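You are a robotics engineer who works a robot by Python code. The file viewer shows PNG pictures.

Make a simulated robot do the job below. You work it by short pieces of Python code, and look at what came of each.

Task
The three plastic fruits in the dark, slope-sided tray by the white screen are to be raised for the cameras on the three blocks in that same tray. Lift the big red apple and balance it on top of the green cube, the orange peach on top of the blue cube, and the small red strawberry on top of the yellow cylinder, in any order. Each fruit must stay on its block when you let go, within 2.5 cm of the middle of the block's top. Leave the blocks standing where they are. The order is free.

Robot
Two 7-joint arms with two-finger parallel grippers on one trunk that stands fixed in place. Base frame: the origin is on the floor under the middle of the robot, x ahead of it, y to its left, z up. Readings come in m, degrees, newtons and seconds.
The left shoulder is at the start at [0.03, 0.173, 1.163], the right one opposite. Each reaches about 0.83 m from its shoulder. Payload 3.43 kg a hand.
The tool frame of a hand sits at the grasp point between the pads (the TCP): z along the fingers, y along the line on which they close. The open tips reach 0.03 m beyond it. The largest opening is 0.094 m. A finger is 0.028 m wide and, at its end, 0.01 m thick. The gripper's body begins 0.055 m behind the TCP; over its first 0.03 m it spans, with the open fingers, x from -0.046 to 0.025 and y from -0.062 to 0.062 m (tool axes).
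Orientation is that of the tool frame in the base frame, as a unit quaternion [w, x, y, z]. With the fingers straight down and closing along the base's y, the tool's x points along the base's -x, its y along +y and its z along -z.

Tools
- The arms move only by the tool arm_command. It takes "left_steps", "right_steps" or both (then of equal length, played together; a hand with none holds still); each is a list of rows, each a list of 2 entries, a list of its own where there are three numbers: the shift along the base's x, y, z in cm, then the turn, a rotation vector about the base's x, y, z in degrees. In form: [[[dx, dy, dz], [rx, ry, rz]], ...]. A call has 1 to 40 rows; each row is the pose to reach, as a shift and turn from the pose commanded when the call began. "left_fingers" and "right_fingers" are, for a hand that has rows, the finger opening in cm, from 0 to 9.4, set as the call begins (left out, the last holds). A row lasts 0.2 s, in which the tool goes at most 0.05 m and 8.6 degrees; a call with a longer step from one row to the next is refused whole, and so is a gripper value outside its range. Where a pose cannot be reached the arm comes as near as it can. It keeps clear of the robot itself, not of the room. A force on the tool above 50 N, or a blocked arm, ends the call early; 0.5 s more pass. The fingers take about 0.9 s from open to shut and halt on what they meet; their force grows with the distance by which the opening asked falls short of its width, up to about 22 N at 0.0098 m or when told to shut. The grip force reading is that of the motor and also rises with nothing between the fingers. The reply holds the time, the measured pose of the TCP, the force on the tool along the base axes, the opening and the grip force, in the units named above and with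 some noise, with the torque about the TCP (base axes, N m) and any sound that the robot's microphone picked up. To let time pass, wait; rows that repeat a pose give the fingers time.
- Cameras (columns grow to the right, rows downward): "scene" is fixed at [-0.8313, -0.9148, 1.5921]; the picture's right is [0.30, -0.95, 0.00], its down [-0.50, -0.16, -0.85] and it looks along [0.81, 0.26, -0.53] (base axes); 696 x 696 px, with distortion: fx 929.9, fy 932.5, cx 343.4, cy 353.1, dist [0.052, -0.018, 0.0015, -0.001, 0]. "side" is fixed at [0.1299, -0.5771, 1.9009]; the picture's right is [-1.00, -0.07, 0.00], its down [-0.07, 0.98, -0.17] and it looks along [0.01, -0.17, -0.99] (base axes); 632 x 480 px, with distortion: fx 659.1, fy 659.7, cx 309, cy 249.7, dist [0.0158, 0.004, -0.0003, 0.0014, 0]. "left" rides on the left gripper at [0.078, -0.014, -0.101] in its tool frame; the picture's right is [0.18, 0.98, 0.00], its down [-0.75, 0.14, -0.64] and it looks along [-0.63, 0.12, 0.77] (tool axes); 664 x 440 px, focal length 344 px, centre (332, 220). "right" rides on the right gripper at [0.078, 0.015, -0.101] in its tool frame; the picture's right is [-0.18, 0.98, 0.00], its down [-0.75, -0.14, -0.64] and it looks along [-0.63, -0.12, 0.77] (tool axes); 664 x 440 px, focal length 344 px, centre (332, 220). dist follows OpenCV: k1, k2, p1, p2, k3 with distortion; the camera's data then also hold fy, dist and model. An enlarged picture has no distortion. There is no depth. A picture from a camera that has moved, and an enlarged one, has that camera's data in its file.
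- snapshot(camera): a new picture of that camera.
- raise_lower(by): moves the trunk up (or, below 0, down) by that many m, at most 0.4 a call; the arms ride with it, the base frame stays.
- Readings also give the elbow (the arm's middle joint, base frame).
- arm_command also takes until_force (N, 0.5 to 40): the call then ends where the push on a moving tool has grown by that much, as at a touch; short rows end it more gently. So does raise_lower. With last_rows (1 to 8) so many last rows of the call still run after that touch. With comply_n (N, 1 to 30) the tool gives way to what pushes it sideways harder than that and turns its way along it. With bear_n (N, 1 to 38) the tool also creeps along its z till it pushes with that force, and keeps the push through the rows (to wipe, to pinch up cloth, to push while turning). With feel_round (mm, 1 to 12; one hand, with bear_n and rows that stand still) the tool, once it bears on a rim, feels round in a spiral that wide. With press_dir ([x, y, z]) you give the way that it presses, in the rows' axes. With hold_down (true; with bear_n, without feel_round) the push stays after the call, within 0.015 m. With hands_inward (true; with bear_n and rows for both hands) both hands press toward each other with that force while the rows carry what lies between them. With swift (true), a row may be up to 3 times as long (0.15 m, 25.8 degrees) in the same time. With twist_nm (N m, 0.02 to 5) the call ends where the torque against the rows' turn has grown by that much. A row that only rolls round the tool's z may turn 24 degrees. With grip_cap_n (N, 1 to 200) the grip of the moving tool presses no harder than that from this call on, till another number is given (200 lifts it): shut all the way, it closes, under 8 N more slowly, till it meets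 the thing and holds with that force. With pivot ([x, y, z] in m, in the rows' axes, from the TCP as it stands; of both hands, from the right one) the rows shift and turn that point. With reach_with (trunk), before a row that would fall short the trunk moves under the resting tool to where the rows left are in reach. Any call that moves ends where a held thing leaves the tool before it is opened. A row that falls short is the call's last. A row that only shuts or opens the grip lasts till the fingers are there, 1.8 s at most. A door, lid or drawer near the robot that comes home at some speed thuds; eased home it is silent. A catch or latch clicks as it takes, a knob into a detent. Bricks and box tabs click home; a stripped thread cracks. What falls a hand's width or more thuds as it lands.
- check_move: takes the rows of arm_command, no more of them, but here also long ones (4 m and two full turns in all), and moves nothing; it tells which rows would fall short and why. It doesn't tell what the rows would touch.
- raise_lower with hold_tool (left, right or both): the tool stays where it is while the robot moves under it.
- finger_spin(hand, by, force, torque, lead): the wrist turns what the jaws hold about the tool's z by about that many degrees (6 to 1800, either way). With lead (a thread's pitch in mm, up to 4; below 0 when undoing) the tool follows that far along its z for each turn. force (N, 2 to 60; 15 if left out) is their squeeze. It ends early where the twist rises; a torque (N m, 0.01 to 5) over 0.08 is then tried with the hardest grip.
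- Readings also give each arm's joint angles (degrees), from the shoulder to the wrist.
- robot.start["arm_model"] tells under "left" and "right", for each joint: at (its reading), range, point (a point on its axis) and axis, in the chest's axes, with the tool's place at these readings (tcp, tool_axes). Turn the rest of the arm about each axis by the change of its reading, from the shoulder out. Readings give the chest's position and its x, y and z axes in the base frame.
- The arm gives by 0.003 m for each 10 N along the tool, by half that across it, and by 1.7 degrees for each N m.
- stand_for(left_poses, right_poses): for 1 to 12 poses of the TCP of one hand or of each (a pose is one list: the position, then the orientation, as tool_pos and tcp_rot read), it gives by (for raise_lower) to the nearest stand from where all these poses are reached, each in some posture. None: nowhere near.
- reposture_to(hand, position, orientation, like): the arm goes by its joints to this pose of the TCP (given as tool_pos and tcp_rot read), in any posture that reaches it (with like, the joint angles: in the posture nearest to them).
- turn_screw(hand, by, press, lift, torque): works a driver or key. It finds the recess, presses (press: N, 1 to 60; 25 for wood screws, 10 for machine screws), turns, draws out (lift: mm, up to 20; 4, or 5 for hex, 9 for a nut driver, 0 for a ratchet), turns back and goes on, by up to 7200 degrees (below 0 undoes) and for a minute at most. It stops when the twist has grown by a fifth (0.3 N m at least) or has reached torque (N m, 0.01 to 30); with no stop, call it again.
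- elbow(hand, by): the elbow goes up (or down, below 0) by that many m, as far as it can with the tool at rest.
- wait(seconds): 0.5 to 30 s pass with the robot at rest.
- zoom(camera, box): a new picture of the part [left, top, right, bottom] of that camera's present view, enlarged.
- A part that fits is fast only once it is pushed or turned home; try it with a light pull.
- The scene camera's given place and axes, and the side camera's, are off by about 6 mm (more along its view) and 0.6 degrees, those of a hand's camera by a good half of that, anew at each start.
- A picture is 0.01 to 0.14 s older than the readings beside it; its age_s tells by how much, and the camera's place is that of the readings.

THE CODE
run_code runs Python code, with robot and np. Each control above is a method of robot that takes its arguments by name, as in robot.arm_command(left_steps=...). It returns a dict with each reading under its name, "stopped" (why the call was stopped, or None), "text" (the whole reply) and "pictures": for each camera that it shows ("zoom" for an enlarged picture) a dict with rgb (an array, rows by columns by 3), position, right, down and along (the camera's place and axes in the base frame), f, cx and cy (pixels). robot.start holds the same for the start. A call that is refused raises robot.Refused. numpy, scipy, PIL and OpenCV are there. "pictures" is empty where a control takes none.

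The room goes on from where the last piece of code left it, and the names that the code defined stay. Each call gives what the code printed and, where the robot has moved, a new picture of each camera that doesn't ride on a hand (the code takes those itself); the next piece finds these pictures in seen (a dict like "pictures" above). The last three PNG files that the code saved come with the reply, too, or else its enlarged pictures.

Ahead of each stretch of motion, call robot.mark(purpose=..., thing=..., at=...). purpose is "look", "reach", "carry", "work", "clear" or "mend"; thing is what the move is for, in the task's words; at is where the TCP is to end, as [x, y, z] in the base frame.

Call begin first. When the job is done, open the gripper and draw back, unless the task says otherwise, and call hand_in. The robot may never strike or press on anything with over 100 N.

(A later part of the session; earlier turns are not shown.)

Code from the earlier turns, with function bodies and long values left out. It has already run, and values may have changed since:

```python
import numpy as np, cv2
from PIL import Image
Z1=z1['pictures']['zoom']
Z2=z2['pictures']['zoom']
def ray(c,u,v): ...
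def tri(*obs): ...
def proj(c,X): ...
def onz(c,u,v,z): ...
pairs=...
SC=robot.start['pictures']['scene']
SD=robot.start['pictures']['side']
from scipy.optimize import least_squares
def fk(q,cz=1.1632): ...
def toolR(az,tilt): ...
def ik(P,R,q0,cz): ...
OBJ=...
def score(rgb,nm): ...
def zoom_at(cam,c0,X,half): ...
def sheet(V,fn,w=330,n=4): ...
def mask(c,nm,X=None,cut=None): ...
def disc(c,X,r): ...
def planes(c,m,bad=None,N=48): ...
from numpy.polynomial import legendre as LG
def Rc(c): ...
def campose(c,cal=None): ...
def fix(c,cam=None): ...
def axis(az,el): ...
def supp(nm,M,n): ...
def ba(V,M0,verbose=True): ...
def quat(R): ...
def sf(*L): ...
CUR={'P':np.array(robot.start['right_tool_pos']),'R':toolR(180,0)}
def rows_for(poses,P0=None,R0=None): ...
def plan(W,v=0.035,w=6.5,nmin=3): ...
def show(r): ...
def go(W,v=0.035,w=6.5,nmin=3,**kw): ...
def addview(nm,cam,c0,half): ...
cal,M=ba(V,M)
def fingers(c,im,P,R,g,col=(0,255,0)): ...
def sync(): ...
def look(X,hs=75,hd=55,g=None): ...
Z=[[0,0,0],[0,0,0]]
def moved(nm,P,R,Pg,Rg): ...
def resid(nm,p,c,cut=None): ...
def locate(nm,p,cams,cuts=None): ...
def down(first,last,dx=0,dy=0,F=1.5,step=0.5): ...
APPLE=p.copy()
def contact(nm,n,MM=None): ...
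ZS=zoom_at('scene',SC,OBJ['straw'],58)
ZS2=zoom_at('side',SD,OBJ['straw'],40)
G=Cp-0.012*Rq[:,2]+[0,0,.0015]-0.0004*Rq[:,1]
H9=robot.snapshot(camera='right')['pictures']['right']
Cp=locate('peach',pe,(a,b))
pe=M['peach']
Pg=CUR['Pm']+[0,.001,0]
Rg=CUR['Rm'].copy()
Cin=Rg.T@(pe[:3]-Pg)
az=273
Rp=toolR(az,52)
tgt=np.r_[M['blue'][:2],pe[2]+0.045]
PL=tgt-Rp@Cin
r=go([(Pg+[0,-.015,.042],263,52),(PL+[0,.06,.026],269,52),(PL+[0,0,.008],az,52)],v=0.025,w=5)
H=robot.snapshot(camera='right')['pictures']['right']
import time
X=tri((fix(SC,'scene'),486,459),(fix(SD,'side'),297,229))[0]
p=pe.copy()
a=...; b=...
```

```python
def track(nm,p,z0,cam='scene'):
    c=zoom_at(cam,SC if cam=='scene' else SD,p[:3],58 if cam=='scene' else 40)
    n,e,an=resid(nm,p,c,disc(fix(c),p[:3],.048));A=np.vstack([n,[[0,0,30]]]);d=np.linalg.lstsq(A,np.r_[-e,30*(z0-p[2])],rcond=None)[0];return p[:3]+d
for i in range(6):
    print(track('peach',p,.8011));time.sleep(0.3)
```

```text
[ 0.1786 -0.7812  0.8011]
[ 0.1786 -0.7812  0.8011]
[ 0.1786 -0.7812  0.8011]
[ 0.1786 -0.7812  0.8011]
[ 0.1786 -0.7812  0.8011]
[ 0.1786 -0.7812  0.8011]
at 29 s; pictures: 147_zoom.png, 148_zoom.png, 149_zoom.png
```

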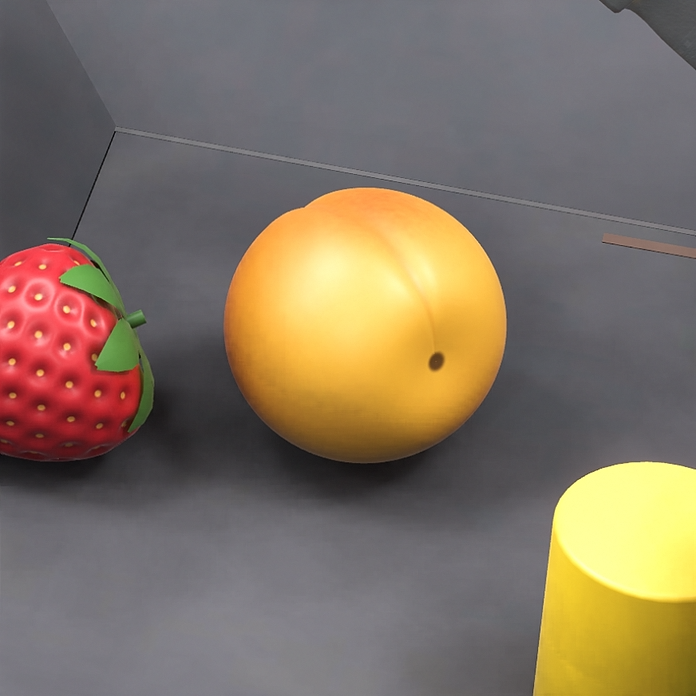

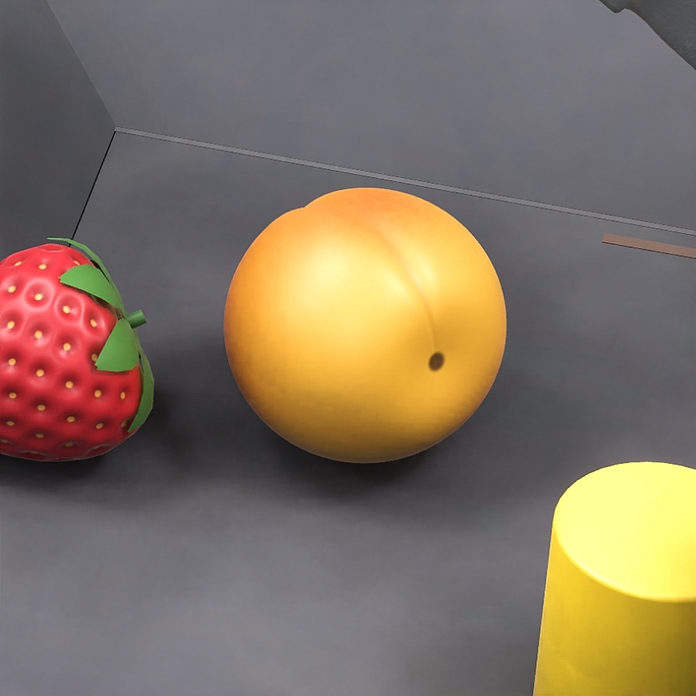

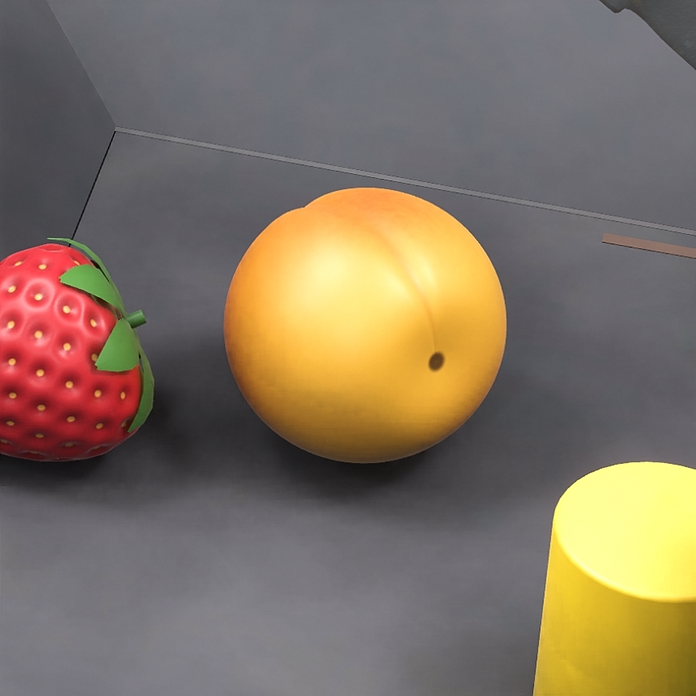

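```python
PEACH=pe.copy();PEACH[:3]=[.1786,-.7812,.8011];PEACH[3:5]=np.radians([228,8])
for k in('f++','f-+','f+-','f--'): print(k,tri((fix(Z1,'scene'),*pairs[k][0]),(fix(Z2,'side'),*pairs[k][1])))
def fitfruit(nm,p0,views,w=0.002):
    D=[]
    for c,m,bad in views:
        pl=planes(c,m,bad,N=72);pc,R=campose(c);n=pl@R.T;D.append((n,n@pc))
    N=np.vstack([d[0] for d in D]);E=np.concatenate([d[1] for d in D])
    s=least_squares(lambda p:np.r_[(supp(nm,{**M,nm:p},N)-E)/.0003,(p[6:]-p0[6:])/w,(p[3:5]-p0[3:5])/.2],p0,loss='soft_l1',x_scale='jac')
    print('rms',np.std(s.fun[:len(E)])*.3,s.x,np.degrees(s.x[3:5]));return s.x
a,b=look(OBJ['straw'],58,40)
SV=[(c,mask(c,'straw',cut=disc(fix(c),OBJ['straw'],.033)),None) for c in (ZS,ZS2,a,b)]
st=fitfruit('straw',np.r_[M['straw'],0,0],SV)
def profile(p):
    th=np.linspace(0,np.pi,181);co=np.r_[p[5],0,p[6:]];h=LG.legval(np.cos(th),co);dh=np.gradient(h,th)
    return th,h,h*np.cos(th)-dh*np.sin(th),h*np.sin(th)+dh*np.cos(th)
th,h,za_,ra_=profile(st);com=np.sum(ra_**2*za_*np.gradient(za_))/np.sum(ra_**2*np.gradient(za_));print('com',com,'widest',za_[90],ra_[90],'ends',za_[0],za_[-1])
print({i-90:round(1000*float(h[i]-com*np.cos(th[i])),2) for i in range(90,140,4)})
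MM={**M,'straw':st};ns=np.array([0,np.sin(np.radians(30)),-np.cos(np.radians(30))])
print('lowest',contact('straw',[0,0,-1],MM),'toward slope',contact('straw',ns,MM))
```

```text
f++ (array([ 0.2784, -0.7018,  0.7694]), [7.495009354940037e-05, 7.495009354914909e-05])
f-+ (array([ 0.0312, -0.7022,  0.7695]), [3.7560518533806326e-05, 3.7560518533885426e-05])
f+- (array([ 0.2783, -0.9496,  0.7697]), [0.00035141943211547123, 0.00035141943211591586])
f-- (array([ 0.0308, -0.9495,  0.7703]), [0.0008124551338289232, 0.0008124551338293525])
rms 0.446445602710362 [ 0.157  -0.7126  0.792   5.1639  0.3809  0.0253  0.0009 -0.0036 -0.0001
 -0.0006 -0.0005  0.0001 -0.0002 -0.0001] [295.8713  21.822 ]
com -5.970024240131378e-06 widest 0.003643633939887982 0.02491953272550919 ends 0.02126608767777826 -0.029628921265552638
{0: 24.92, 4: 24.67, 8: 24.41, 12: 24.16, 16: 23.92, 20: 23.71, 24: 23.56, 28: 23.51, 32: 23.58, 36: 23.8, 40: 24.16, 44: 24.65, 48: 25.23}
lowest [ 0.1579 -0.7145  0.7683] toward slope [ 0.1516 -0.6939  0.7737]
at 29 s; pictures: a.png, b.png
```

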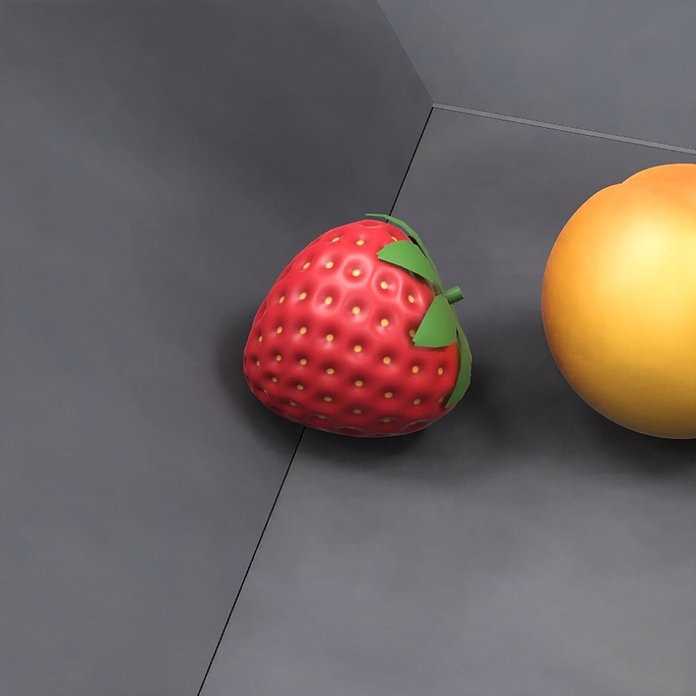

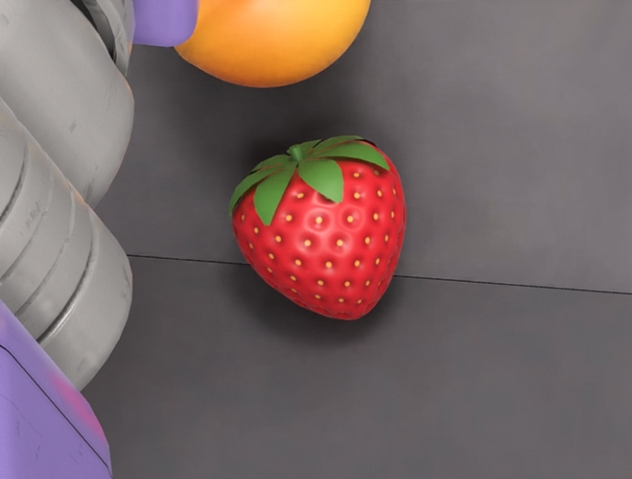

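```python
M['straw']=st
CUR['P']=CUR['Pm'].copy();CUR['R']=CUR['Rm'].copy();zz=CUR['Rm'][:,2];CUR['az']=np.degrees(np.arctan2(zz[1],zz[0]))%360;CUR['tl']=np.degrees(np.arccos(-zz[2]));print(CUR['az'],CUR['tl'])
DIRS=np.random.default_rng(0).normal(size=(6000,3));DIRS/=np.linalg.norm(DIRS,axis=1)[:,None]
def boxes(w):
    B=[(-.025,.025,-.066,.066,-.12,-.055),(-.046,0,-.02,.02,-.11,-.055),(-.045,.045,-.045,.045,-.25,-.115)]
    for s in(-1,1): B+=[(-.014,.014,s*w/2,s*(w/2+.012),0,.03),(-.016,.016,s*w/2,s*(w/2+.018),-.06,0.004)]
    return [np.array([[x,y,z] for x in b[:2] for y in b[2:4] for z in b[4:]]) for b in B]
def clear(P,R,w,things):
    out={};BB=[P+b@R.T for b in boxes(w)]
    for nm,p in things.items():
        h=supp(nm,{**M,nm:p},DIRS);out[nm]=round(1000*float(min(((b@DIRS.T).min(0)-h).max() for b in BB)),1)
    A=np.vstack(BB);hh=.77+.577*np.maximum.reduce([0*A[:,0],A[:,1]+.702,A[:,0]-.2784,.031-A[:,0],-.9495-A[:,1]]);out['tray']=round(1000*float((A[:,2]-hh).min()),1)
    return out
Ws=st[:3]+0.003*axis(st[3],st[4]);Rs=toolR(285,30);G=Ws-0.0155*Rs[:,2]
print('contacts',Rs.T@(contact('straw',Rs[:,1])-G),Rs.T@(contact('straw',-Rs[:,1])-G))
print('pick',clear(G,Rs,.068,{'peach':PEACH}))
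for az in (257,265,272):
    Rp=toolR(az,33);tg=np.r_[M['cyl'][:2]+[.0005,.002],st[2]+.053];PL=tg-Rp@(Rs.T@(st[:3]-G))
    ps=moved('straw',PL,Rp,G,Rs);gap=(-supp('straw',{**M,'straw':ps},-DIRS)-supp('apple',{**M,'apple':APPLE},DIRS)).max()
    print(az,clear(PL,Rp,.066,{'apple':APPLE,'peach':PEACH,'cyl':M['cyl']}),clear(PL,Rp,.048,{'apple':APPLE,'cyl':M['cyl']}),'fruit gap',gap)
pre=Ws-0.075*Rs[:,2]
W=[(np.array([.19,-.755,.897]),277,41),(pre,285,30)]
q=np.array(CUR['last']['right_joint angles']);cl=[]
for bb in plan(W):
    q,e=ik(bb[:3],toolR(*bb[3:]),q,1.0823);c=clear(bb[:3],toolR(*bb[3:]),.068,{'apple':APPLE,'peach':PEACH,'straw':st});cl.append(min(c.values()));print(q.round(0),c)
assert min(cl)>12
robot.mark(purpose='reach',thing='small red strawberry',at=[float(a) for a in G])
r=go(W,right_fingers=6.8)
H=robot.snapshot(camera='right')['pictures']['right'];Image.fromarray(H['rgb']).save('h.png')
```

```text
268.49443838347 52.00641166506006
contacts [0.0006 0.0248 0.0156] [ 0.001  -0.0251  0.0156]
pick {'peach': 28.9, 'tray': 1.5}
257 {'apple': 17.4, 'peach': 54.9, 'cyl': 10.6, 'tray': 56.4} {'apple': 13.6, 'cyl': 3.7, 'tray': 56.4} fruit gap 0.008376768696728876
265 {'apple': 12.0, 'peach': 49.6, 'cyl': 10.3, 'tray': 56.4} {'apple': 9.8, 'cyl': 3.6, 'tray': 56.4} fruit gap 0.007563353110020987
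272 {'apple': 7.5, 'peach': 45.4, 'cyl': 10.1, 'tray': 56.4} {'apple': 6.7, 'cyl': 3.6, 'tray': 56.4} fruit gap 0.006748719077518839
[  54.   46.  -24.   74. -101.   13.  -55.] {'apple': 82.1, 'peach': 46.0, 'straw': 88.4, 'tray': 83.7}
[  55.   41.  -21.   80. -108.   12.  -52.] {'apple': 85.1, 'peach': 41.4, 'straw': 85.4, 'tray': 89.6}
[  58.   35.  -17.   88. -115.   10.  -51.] {'apple': 94.9, 'peach': 34.1, 'straw': 85.3, 'tray': 94.4}
[  62.   30.  -13.   95. -121.    8.  -51.] {'apple': 111.9, 'peach': 37.6, 'straw': 65.4, 'tray': 95.1}
[  67.   26.   -8.  101. -125.    6.  -51.] {'apple': 131.9, 'peach': 49.2, 'straw': 45.1, 'tray': 87.6}
[  74.   25.   -2.  106. -130.    5.  -51.] {'apple': 151.6, 'peach': 54.8, 'straw': 33.3, 'tray': 67.6}
[  78.   25.    2.  108. -133.    5.  -51.] {'apple': 164.8, 'peach': 59.3, 'straw': 31.7, 'tray': 45.2}
[  80.   25.    3.  109. -134.    5.  -51.] {'apple': 170.0, 'peach': 62.0, 'straw': 31.4, 'tray': 36.4}
8 rows
t 31.3 stop None pos [0.1504, -0.6812, 0.8572] F [-0.4, 0.0, 0.2] T [0.01, -0.02, 0.01] w 0.0674 gf 0.0 q [78.0, 25.9, 1.4, 107.8, -136.4, 4.5, -48.4] elbow [0.0652, -0.4253, 1.2823] chest [-0.0007, -0.0007, 1.0821]
  err mm [ 1.9378 -2.3504 -0.8414] deg [0.063  0.1632 0.0129]
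at 31 s; pictures: scene, side, h.png
```

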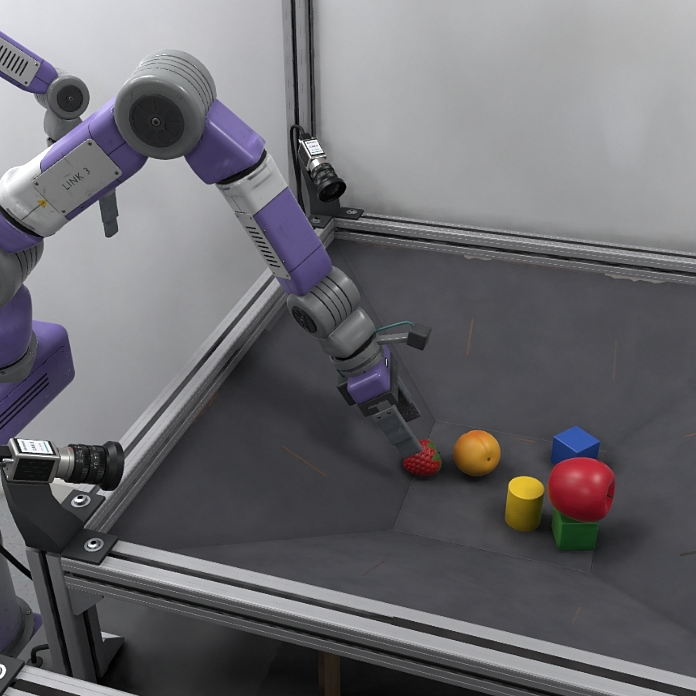

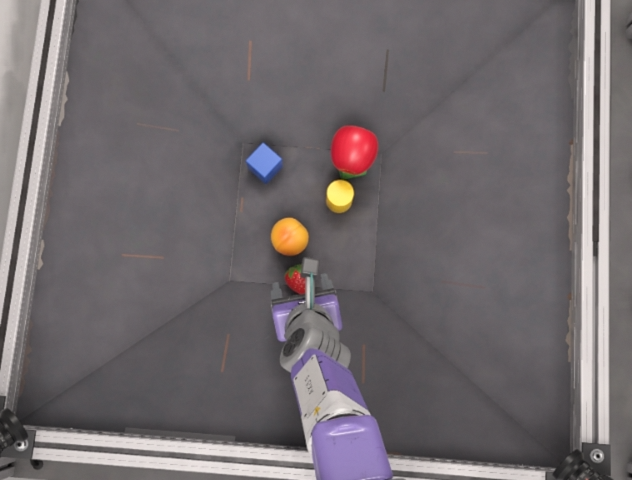

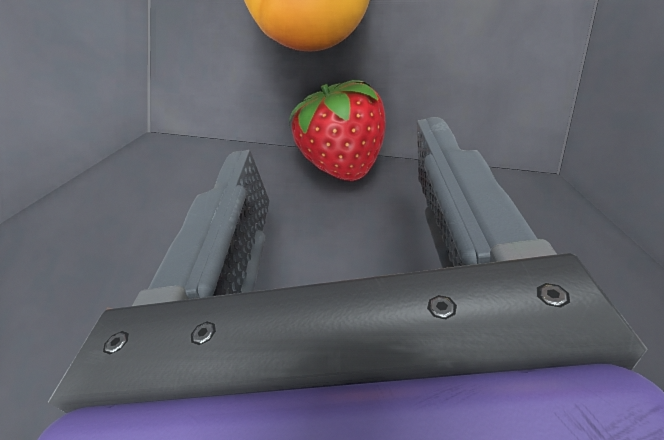

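```python
zp=zoom_at('right',H,st[:3],75)
n,e,an=resid('straw',st,zp,disc(fix(zp),st[:3],.034));d=np.linalg.lstsq(np.vstack([n,[[0,0,10]]]),np.r_[-e,0],rcond=None)[0];print('hand-cam shift mm',d*1000,e.mean(),((e+n@d)*1000).round(1))
assert np.linalg.norm(d)<0.005
CUR['P']=CUR['Pm']-d
G=Ws-0.016*Rs[:,2]-0.0004*Rs[:,1]
r=go([(G,285,30)],v=0.018,until_force=4)
H=robot.snapshot(camera='right')['pictures']['right'];Image.fromarray(H['rgb']).save('h.png');H['cam']='right'
n,e,an=resid('straw',st,H,disc(fix(H),st[:3],.034));d=np.linalg.lstsq(np.vstack([n,[[0,0,10]]]),np.r_[-e,0],rcond=None)[0];print('hand-cam shift mm',d*1000,e.mean(),CUR['Rm'].T@(Ws+d-CUR['Pm']))
a,b=look(G)
```

```text
hand-cam shift mm [-0.9205 -1.6196 -0.003 ] 6.901744422261539e-05 [ 0.4  0.3  0.2  0.1 -0.2 -0.2 -0.3 -0.1  0.1  0.2  0.3  0.4  0.5  0.7
  0.  -0.1 -0.5 -0.3 -0.3  0.1  0.3  0.5  0.1  0.1]
6 rows
t 34.2 stop None pos [0.1542, -0.7075, 0.8051] F [0.7, 0.4, 0.4] T [0.0, 0.03, -0.02] w 0.0674 gf 0.0 q [80.7, 35.8, 4.2, 99.0, -137.7, 5.8, -48.9] elbow [0.068, -0.4576, 1.2335] chest [-0.0006, -0.0005, 1.0821]
  err mm [-2.2837 -0.2592 -1.8459] deg [ 0.045   0.1398 -0.0545]
hand-cam shift mm [-0.1901 -1.699  -0.005 ] 7.49387709088701e-05 [ 0.0026 -0.0013  0.0154]
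at 34 s; pictures: scene, side, h.png, a.png, b.png
```

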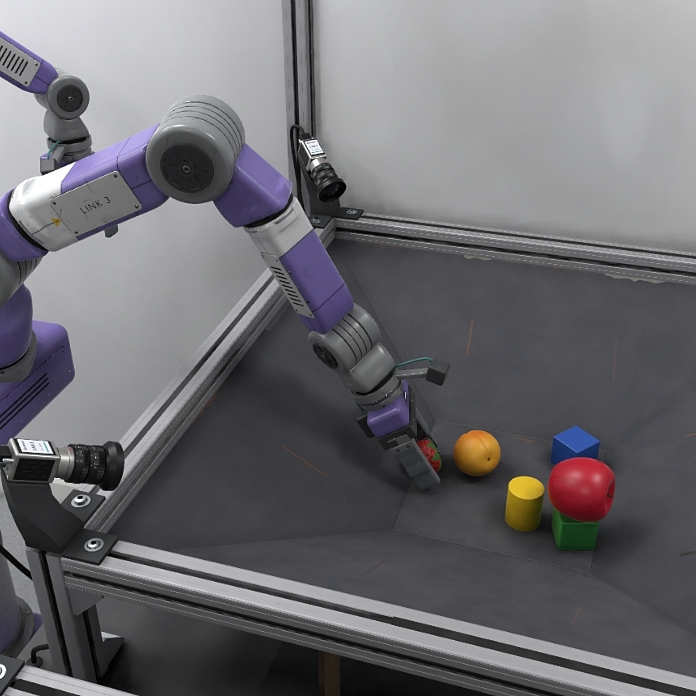

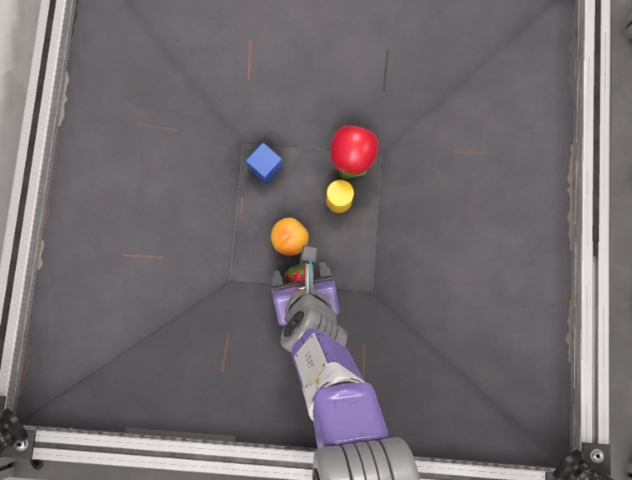

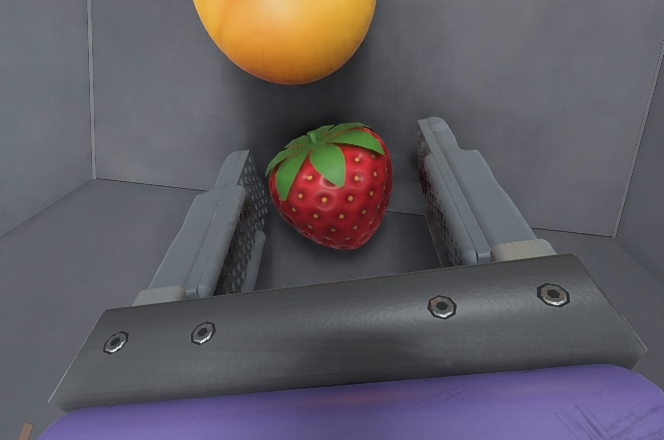

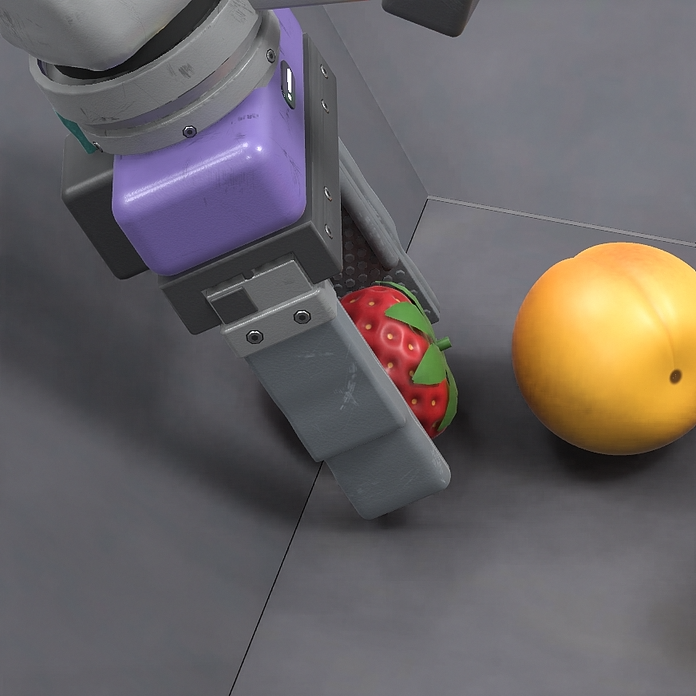

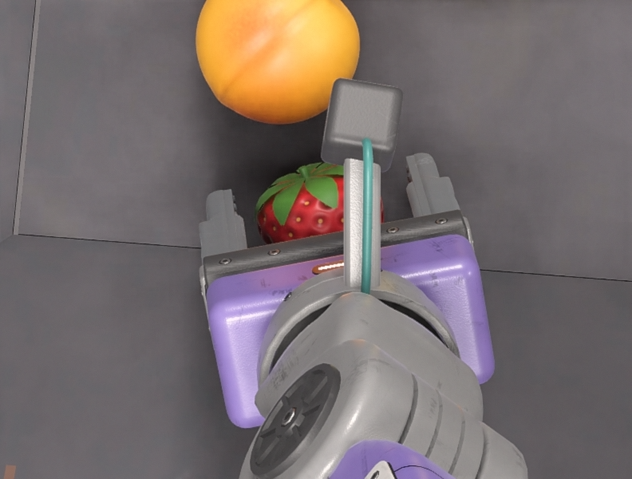

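```python
r=robot.arm_command(right_steps=[[[0.18,-0.2,0],[0,0,0]]],right_fingers=0,grip_cap_n=7.5);show(r)
H=robot.snapshot(camera='right')['pictures']['right'];Image.fromarray(H['rgb']).save('h.png');H['cam']='right';HS0=H
n,e,an=resid('straw',st,H,disc(fix(H),st[:3],.034));d=np.linalg.lstsq(np.vstack([n,[[0,0,10]]]),np.r_[-e,0],rcond=None)[0];print('hand-cam shift mm',d*1000,e.mean(),CUR['Rm'].T@(Ws+d-CUR['Pm']))
a,b=look(G);print(r.get('right_mean force'))
```

```text
t 35.3 stop None pos [0.1561, -0.7083, 0.8055] F [0.4, 0.1, -0.5] T [0.02, -0.03, -0.01] w 0.0585 gf 0.1 q [79.7, 35.9, 3.2, 98.5, -137.1, 5.3, -48.9] elbow [0.071, -0.4563, 1.2344] chest [-0.0006, -0.0006, 1.0821]
  err mm [-0.3837 -1.0592 -1.4459] deg [0.1274 0.114  0.1243]
hand-cam shift mm [-0.2347 -0.4797 -0.0045] 9.520807877390535e-05 [0.0003 0.0001 0.0145]
None
at 36 s; pictures: scene, side, h.png, a.png, b.png
```

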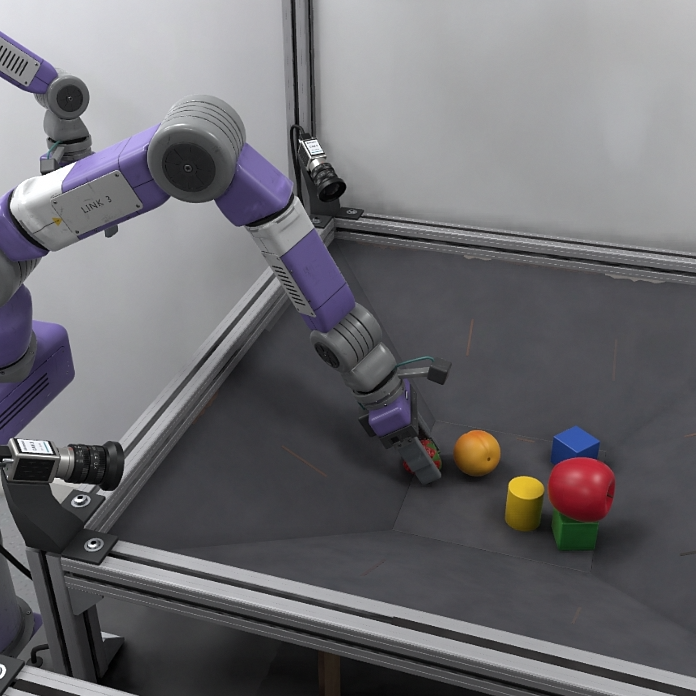

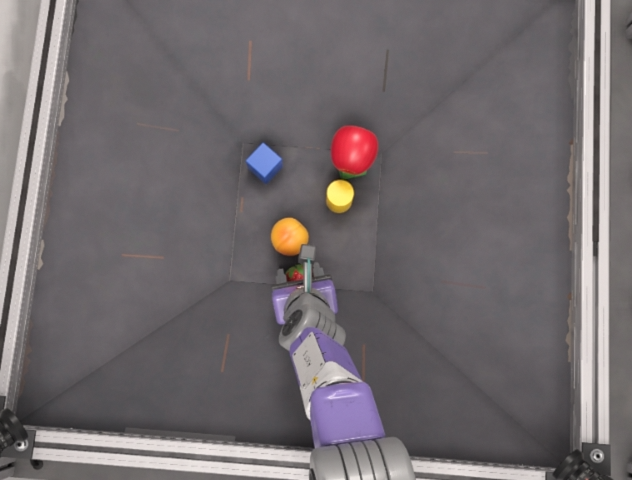

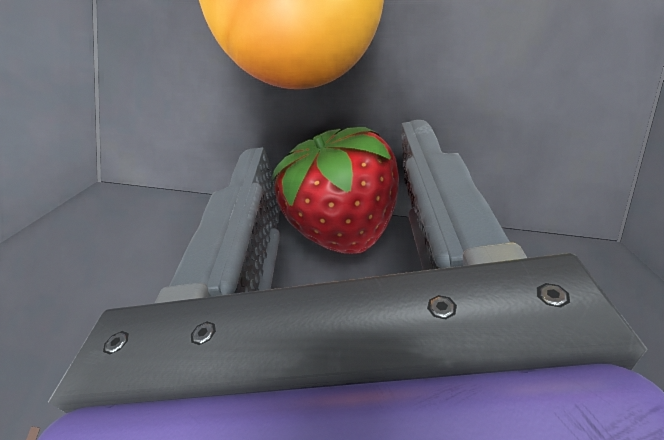

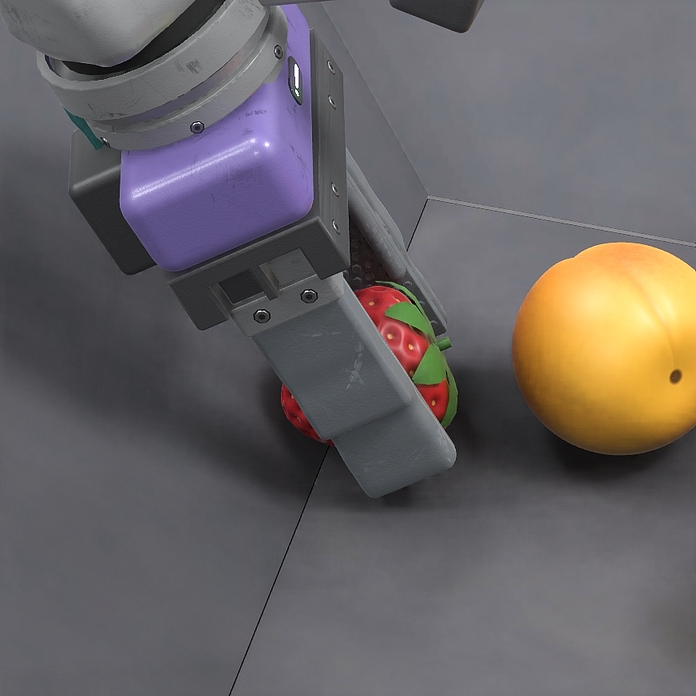

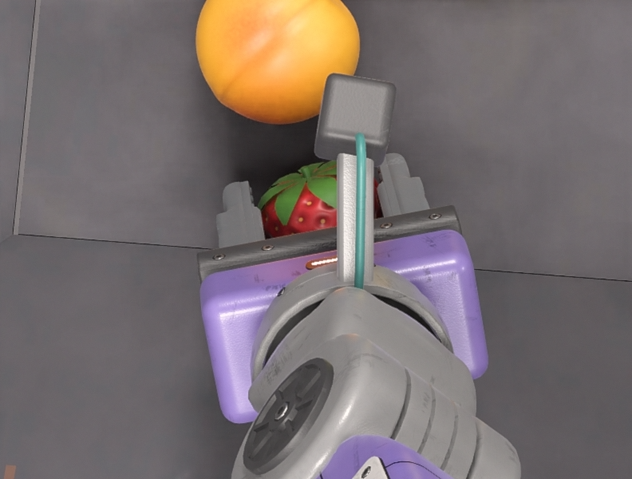

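```python
r=robot.arm_command(right_steps=[Z],right_fingers=0,grip_cap_n=15);show(r)
H=robot.snapshot(camera='right')['pictures']['right'];Image.fromarray(H['rgb']).save('h.png');H['cam']='right';HS1=H
n,e,an=resid('straw',st,H,disc(fix(H),st[:3],.034));d=np.linalg.lstsq(np.vstack([n,[[0,0,10]]]),np.r_[-e,0],rcond=None)[0];print('hand-cam shift mm',d*1000,e.mean(),CUR['Rm'].T@(Ws+d-CUR['Pm']))
a,b=look(G);print(r.get('right_mean force'))
```

```text
t 36.3 stop None pos [0.156, -0.7082, 0.8055] F [-0.2, -0.2, -0.2] T [0.01, 0.03, -0.01] w 0.0481 gf 13.7 q [79.7, 35.9, 3.2, 98.5, -137.1, 5.3, -48.9] elbow [0.071, -0.4563, 1.2344] chest [-0.0006, -0.0006, 1.0821]
  err mm [-0.4837 -0.9592 -1.4459] deg [0.2183 0.1837 0.0184]
hand-cam shift mm [-0.6551 -0.5331 -0.0065] 0.000141424364670133 [0.0004 0.0004 0.0145]
[-0.05, -0.02, -0.38]
at 36 s; pictures: scene, side, h.png, a.png, b.png
```

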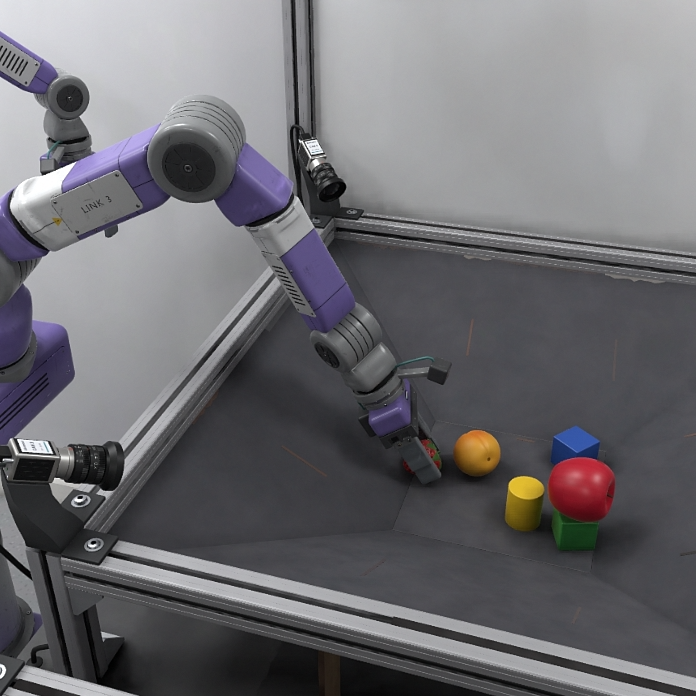

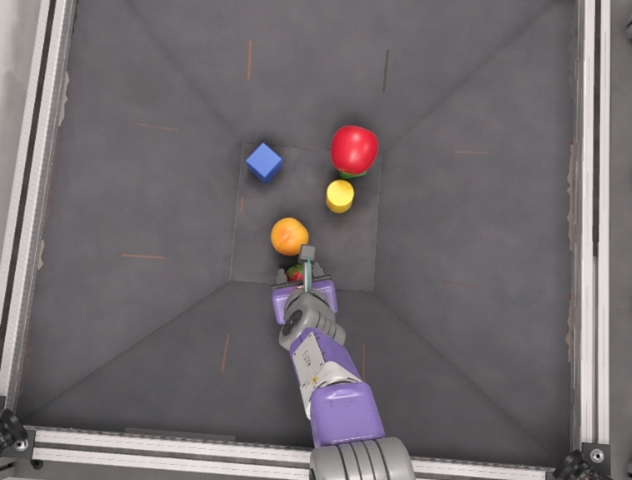

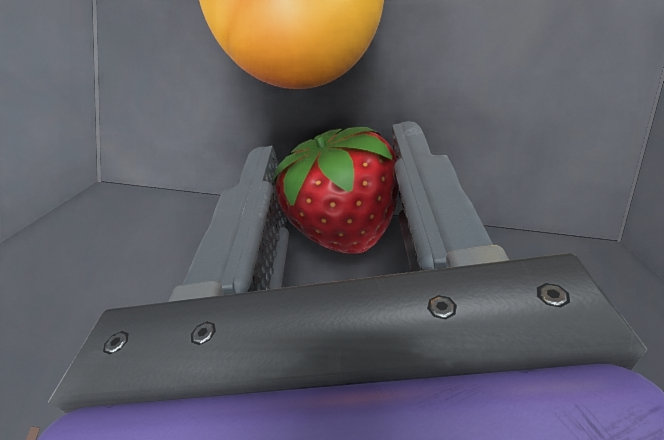

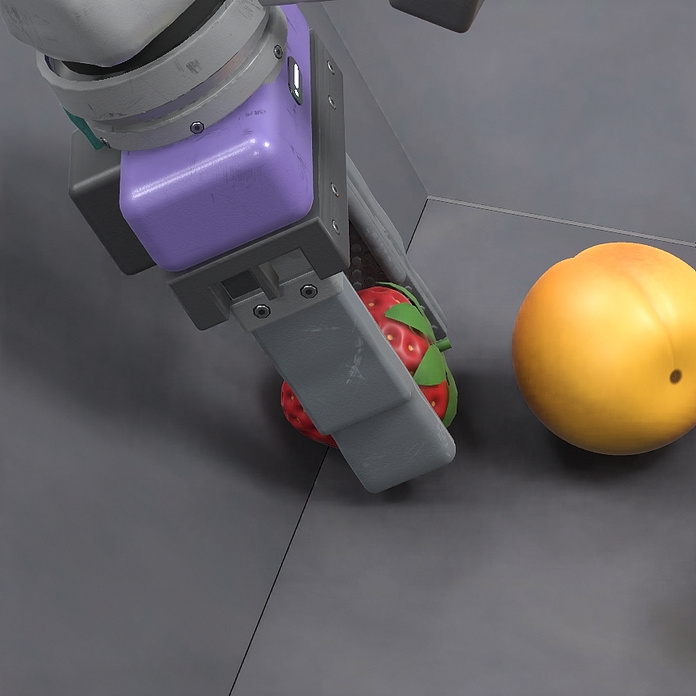

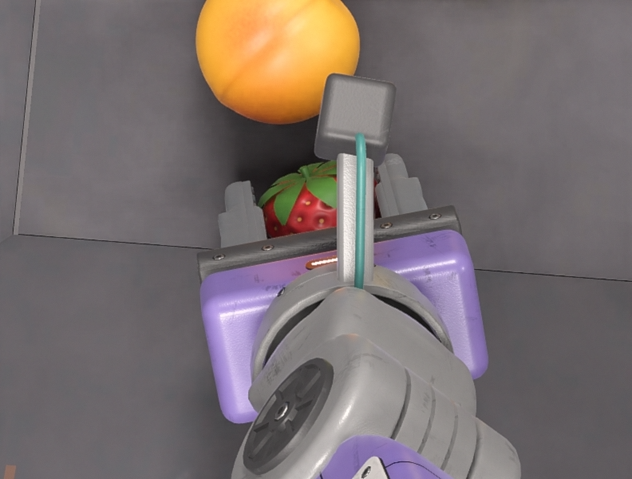

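```python
Pg=CUR['Pm']+[.0004,.0005,0];Rg=CUR['Rm'].copy();CUR['P']=Pg.copy();M['straw'][0]-=.0003;st=M['straw']
Cin=Rg.T@(st[:3]-Pg);az=262;Rp=toolR(az,33)
tgt=np.r_[M['cyl'][:2]+[.0003,.002],st[2]+.053];PL=tgt-Rp@Cin;print(Cin,PL)
W=[(Pg+[-.008,-.002,.042],283,30),(np.array([.118,-.772,.878]),270,32),(PL+[0,.001,.009],az,33)]
q=np.array(CUR['last']['right_joint angles']);cl=[]
for bb in plan(W,.02,4):
    R=toolR(*bb[3:]);q,e=ik(bb[:3],R,q,1.0823);th_={'apple':APPLE,'peach':PEACH,'cyl':M['cyl']};c=clear(bb[:3],R,.048,th_)
    ps=moved('straw',bb[:3],R,Pg,Rg);g={k:round(1000*float((-supp('straw',{**M,'straw':ps},-DIRS)-supp(k,{**M,k:v},DIRS)).max())) for k,v in th_.items()}
    c.pop('tray');cl+=[min(c.values()),min(g.values())];print(q.round(0),c,g)
assert min(cl)>5
robot.mark(purpose='carry',thing='small red strawberry',at=[float(a) for a in PL])
r=go(W,v=0.02,w=4)
H=robot.snapshot(camera='right')['pictures']['right'];Image.fromarray(H['rgb']).save('h.png');H['cam']='right'
a,b=look(tgt-[0,0,.01])
p=moved('straw',CUR['Pm'],CUR['Rm'],Pg,Rg);print(p[:3],tgt)
```

```text
[-0.0026  0.001   0.0141] [ 0.1024 -0.8504  0.8582]
[  80.   35.    3.   99. -137.    6.  -49.] {'apple': 156.5, 'peach': 23.6, 'cyl': 94.9} {'apple': 165, 'peach': 18, 'cyl': 106}
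[  78.   34.    1.  100. -136.    4.  -49.] {'apple': 153.2, 'peach': 22.1, 'cyl': 94.4} {'apple': 162, 'peach': 17, 'cyl': 105}
[  75.   31.   -3.  100. -135.    2.  -48.] {'apple': 148.9, 'peach': 23.2, 'cyl': 93.4} {'apple': 158, 'peach': 19, 'cyl': 103}
[  71.   30.   -8.  101. -134.   -0.  -47.] {'apple': 145.1, 'peach': 26.6, 'cyl': 92.1} {'apple': 154, 'peach': 23, 'cyl': 101}
[  67.   29.  -15.  100. -133.   -3.  -44.] {'apple': 135.6, 'peach': 26.0, 'cyl': 85.7} {'apple': 143, 'peach': 24, 'cyl': 93}
[  61.   31.  -23.   96. -132.   -6.  -39.] {'apple': 120.2, 'peach': 23.8, 'cyl': 74.8} {'apple': 126, 'peach': 25, 'cyl': 79}
[  57.   33.  -31.   92. -133.  -10.  -33.] {'apple': 102.7, 'peach': 20.9, 'cyl': 63.3} {'apple': 106, 'peach': 28, 'cyl': 62}
[  55.   37.  -36.   88. -133.  -13.  -28.] {'apple': 86.3, 'peach': 19.1, 'cyl': 52.5} {'apple': 88, 'peach': 32, 'cyl': 48}
[  55.   40.  -40.   83. -133.  -16.  -23.] {'apple': 71.3, 'peach': 22.0, 'cyl': 43.8} {'apple': 71, 'peach': 36, 'cyl': 35}
[  55.   43.  -43.   78. -133.  -19.  -19.] {'apple': 55.3, 'peach': 29.8, 'cyl': 35.6} {'apple': 54, 'peach': 43, 'cyl': 24}
[  56.   47.  -46.   72. -134.  -22.  -14.] {'apple': 38.6, 'peach': 41.7, 'cyl': 25.8} {'apple': 36, 'peach': 50, 'cyl': 16}
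[  57.   50.  -48.   65. -134.  -26.  -10.] {'apple': 23.7, 'peach': 50.6, 'cyl': 17.3} {'apple': 21, 'peach': 58, 'cyl': 12}
[  58.   53.  -49.   61. -134.  -28.   -7.] {'apple': 14.4, 'peach': 55.6, 'cyl': 13.0} {'apple': 11, 'peach': 63, 'cyl': 8}
[  59.   54.  -49.   59. -134.  -28.   -6.] {'apple': 10.9, 'peach': 57.6, 'cyl': 11.5} {'apple': 8, 'peach': 65, 'cyl': 7}
14 rows
t 39.6 stop None pos [0.1019, -0.8515, 0.8685] F [0.2, 0.1, 0.2] T [0.05, -0.05, 0.0] w 0.0481 gf 13.9 q [58.9, 54.1, -49.8, 59.1, -132.8, -28.9, -7.1] elbow [0.1507, -0.4661, 1.1601] chest [-0.0005, -0.0006, 1.0824]
  err mm [-0.4971 -2.0638  1.2906] deg [-0.1246 -0.0888  0.2455]
[ 0.1002 -0.8569  0.8553] [ 0.1006 -0.8558  0.845 ]
at 40 s; pictures: scene, side, h.png, a.png, b.png
```

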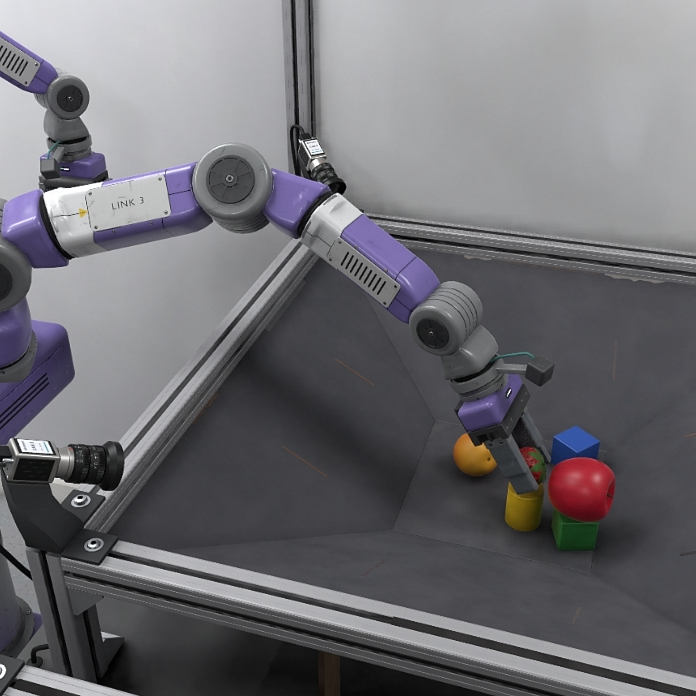

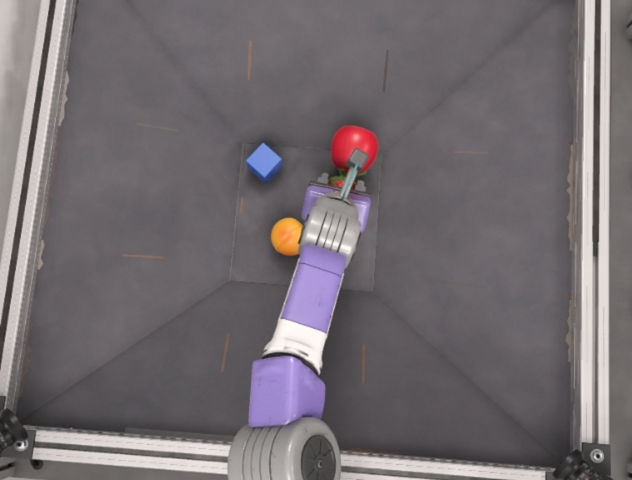

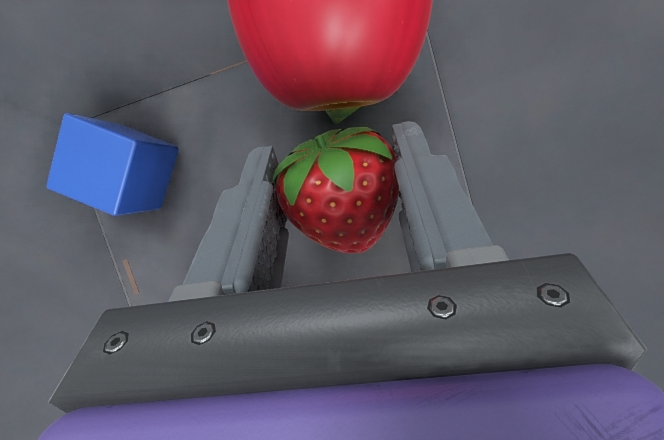

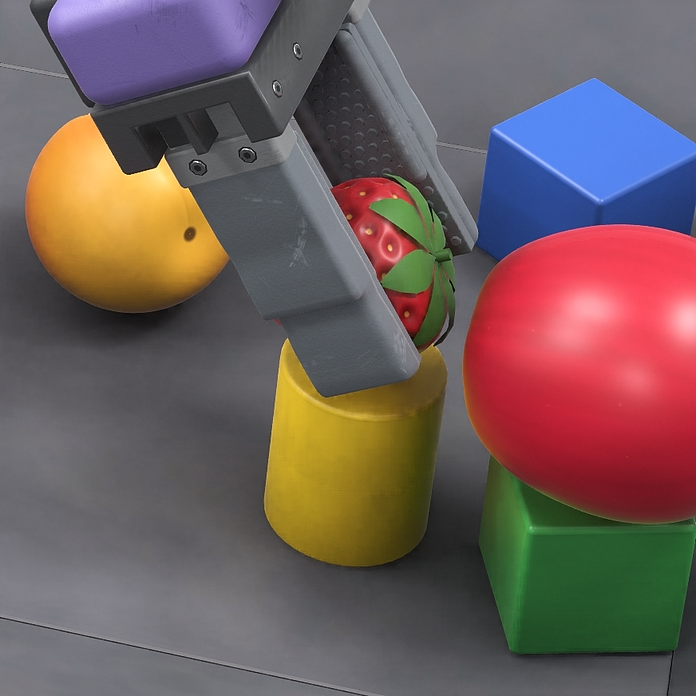

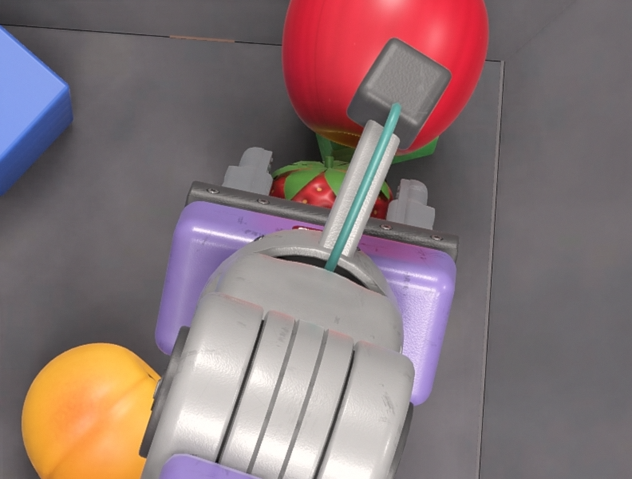

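```python
def hand_off(H,nm='blue',half=80):
    c=zoom_at('right',H,OBJ[nm],half);m=mask(c,nm);pl=planes(c,m,N=24);pc,R=campose(c);n=pl@R.T;e=supp(nm,M,n)-n@pc
    d=np.linalg.lstsq(np.vstack([n,[[0,0,1]]]),np.r_[-e,0],rcond=None)[0];print('seen offset of',nm,d*1000,'rms',np.std(e+n@d));return d
d=hand_off(H);cn=p[:3]-d;print('strawberry',cn)
c2=locate('straw',p,(a,),cuts=[disc(fix(a),p[:3],.029)])
dd=(tgt-cn)*1000;print(dd)
assert np.abs(dd[:2]).max()<4
r=down(7.0,13.5,dx=float(dd[0]),dy=float(dd[1]))
H=robot.snapshot(camera='right')['pictures']['right'];Image.fromarray(H['rgb']).save('h.png');H['cam']='right'
p=moved('straw',CUR['Pm'],CUR['Rm'],Pg,Rg);d=hand_off(H);print(p[:3],p[:3]-d,tgt)
a,b=look(tgt-[0,0,.01])
```

```text
seen offset of blue [-1.1102 -0.6706  0.1162] rms 8.32617691946401e-05
strawberry [ 0.1013 -0.8562  0.8552]
scene {0: 2.2, 15: 2.6, 30: 3.2, 45: 2.6, 60: 2.3, 75: 3.0, 90: 4.9, 105: 8.2, 120: 13.7, 135: 21.1, 150: 28.1, 165: 24.5, 180: 18.7, -165: 12.0, -150: 5.7, -135: 1.2, -120: -0.6, -105: -0.5, -90: 0.3, -75: 0.4, -60: 0.9, -45: 1.6, -30: 1.7, -15: 1.5}
shift mm [ 211.8131   10.8341 -161.1866] centre [ 0.312  -0.846   0.6941]
[ -0.6565   0.4294 -10.1834]
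t 41.6 stop stopped in row 8 (right hand): the force on the tool changed by as much as was asked; the commanded pose now lies on the row's line, as far along as the tool got pos [0.1017, -0.8514, 0.8609] F [-0.2, 0.6, -0.2] T [0.01, 0.03, 0.02] w 0.0481 gf 13.9 q [59.2, 54.9, -49.4, 59.0, -132.3, -28.1, -7.5] elbow [0.1478, -0.4674, 1.1509] chest [-0.0006, -0.0006, 1.0824]
  err mm [-0.6971 -1.9638 -6.3094] deg [-0.0999 -0.0674  0.3282]
seen offset of blue [-0.0317 -0.9198 -0.2179] rms 8.25818573597825e-05
[ 0.1    -0.8568  0.8477] [ 0.1    -0.8558  0.8479] [ 0.1006 -0.8558  0.845 ]
at 42 s; pictures: scene, side, h.png, a.png, b.png
```

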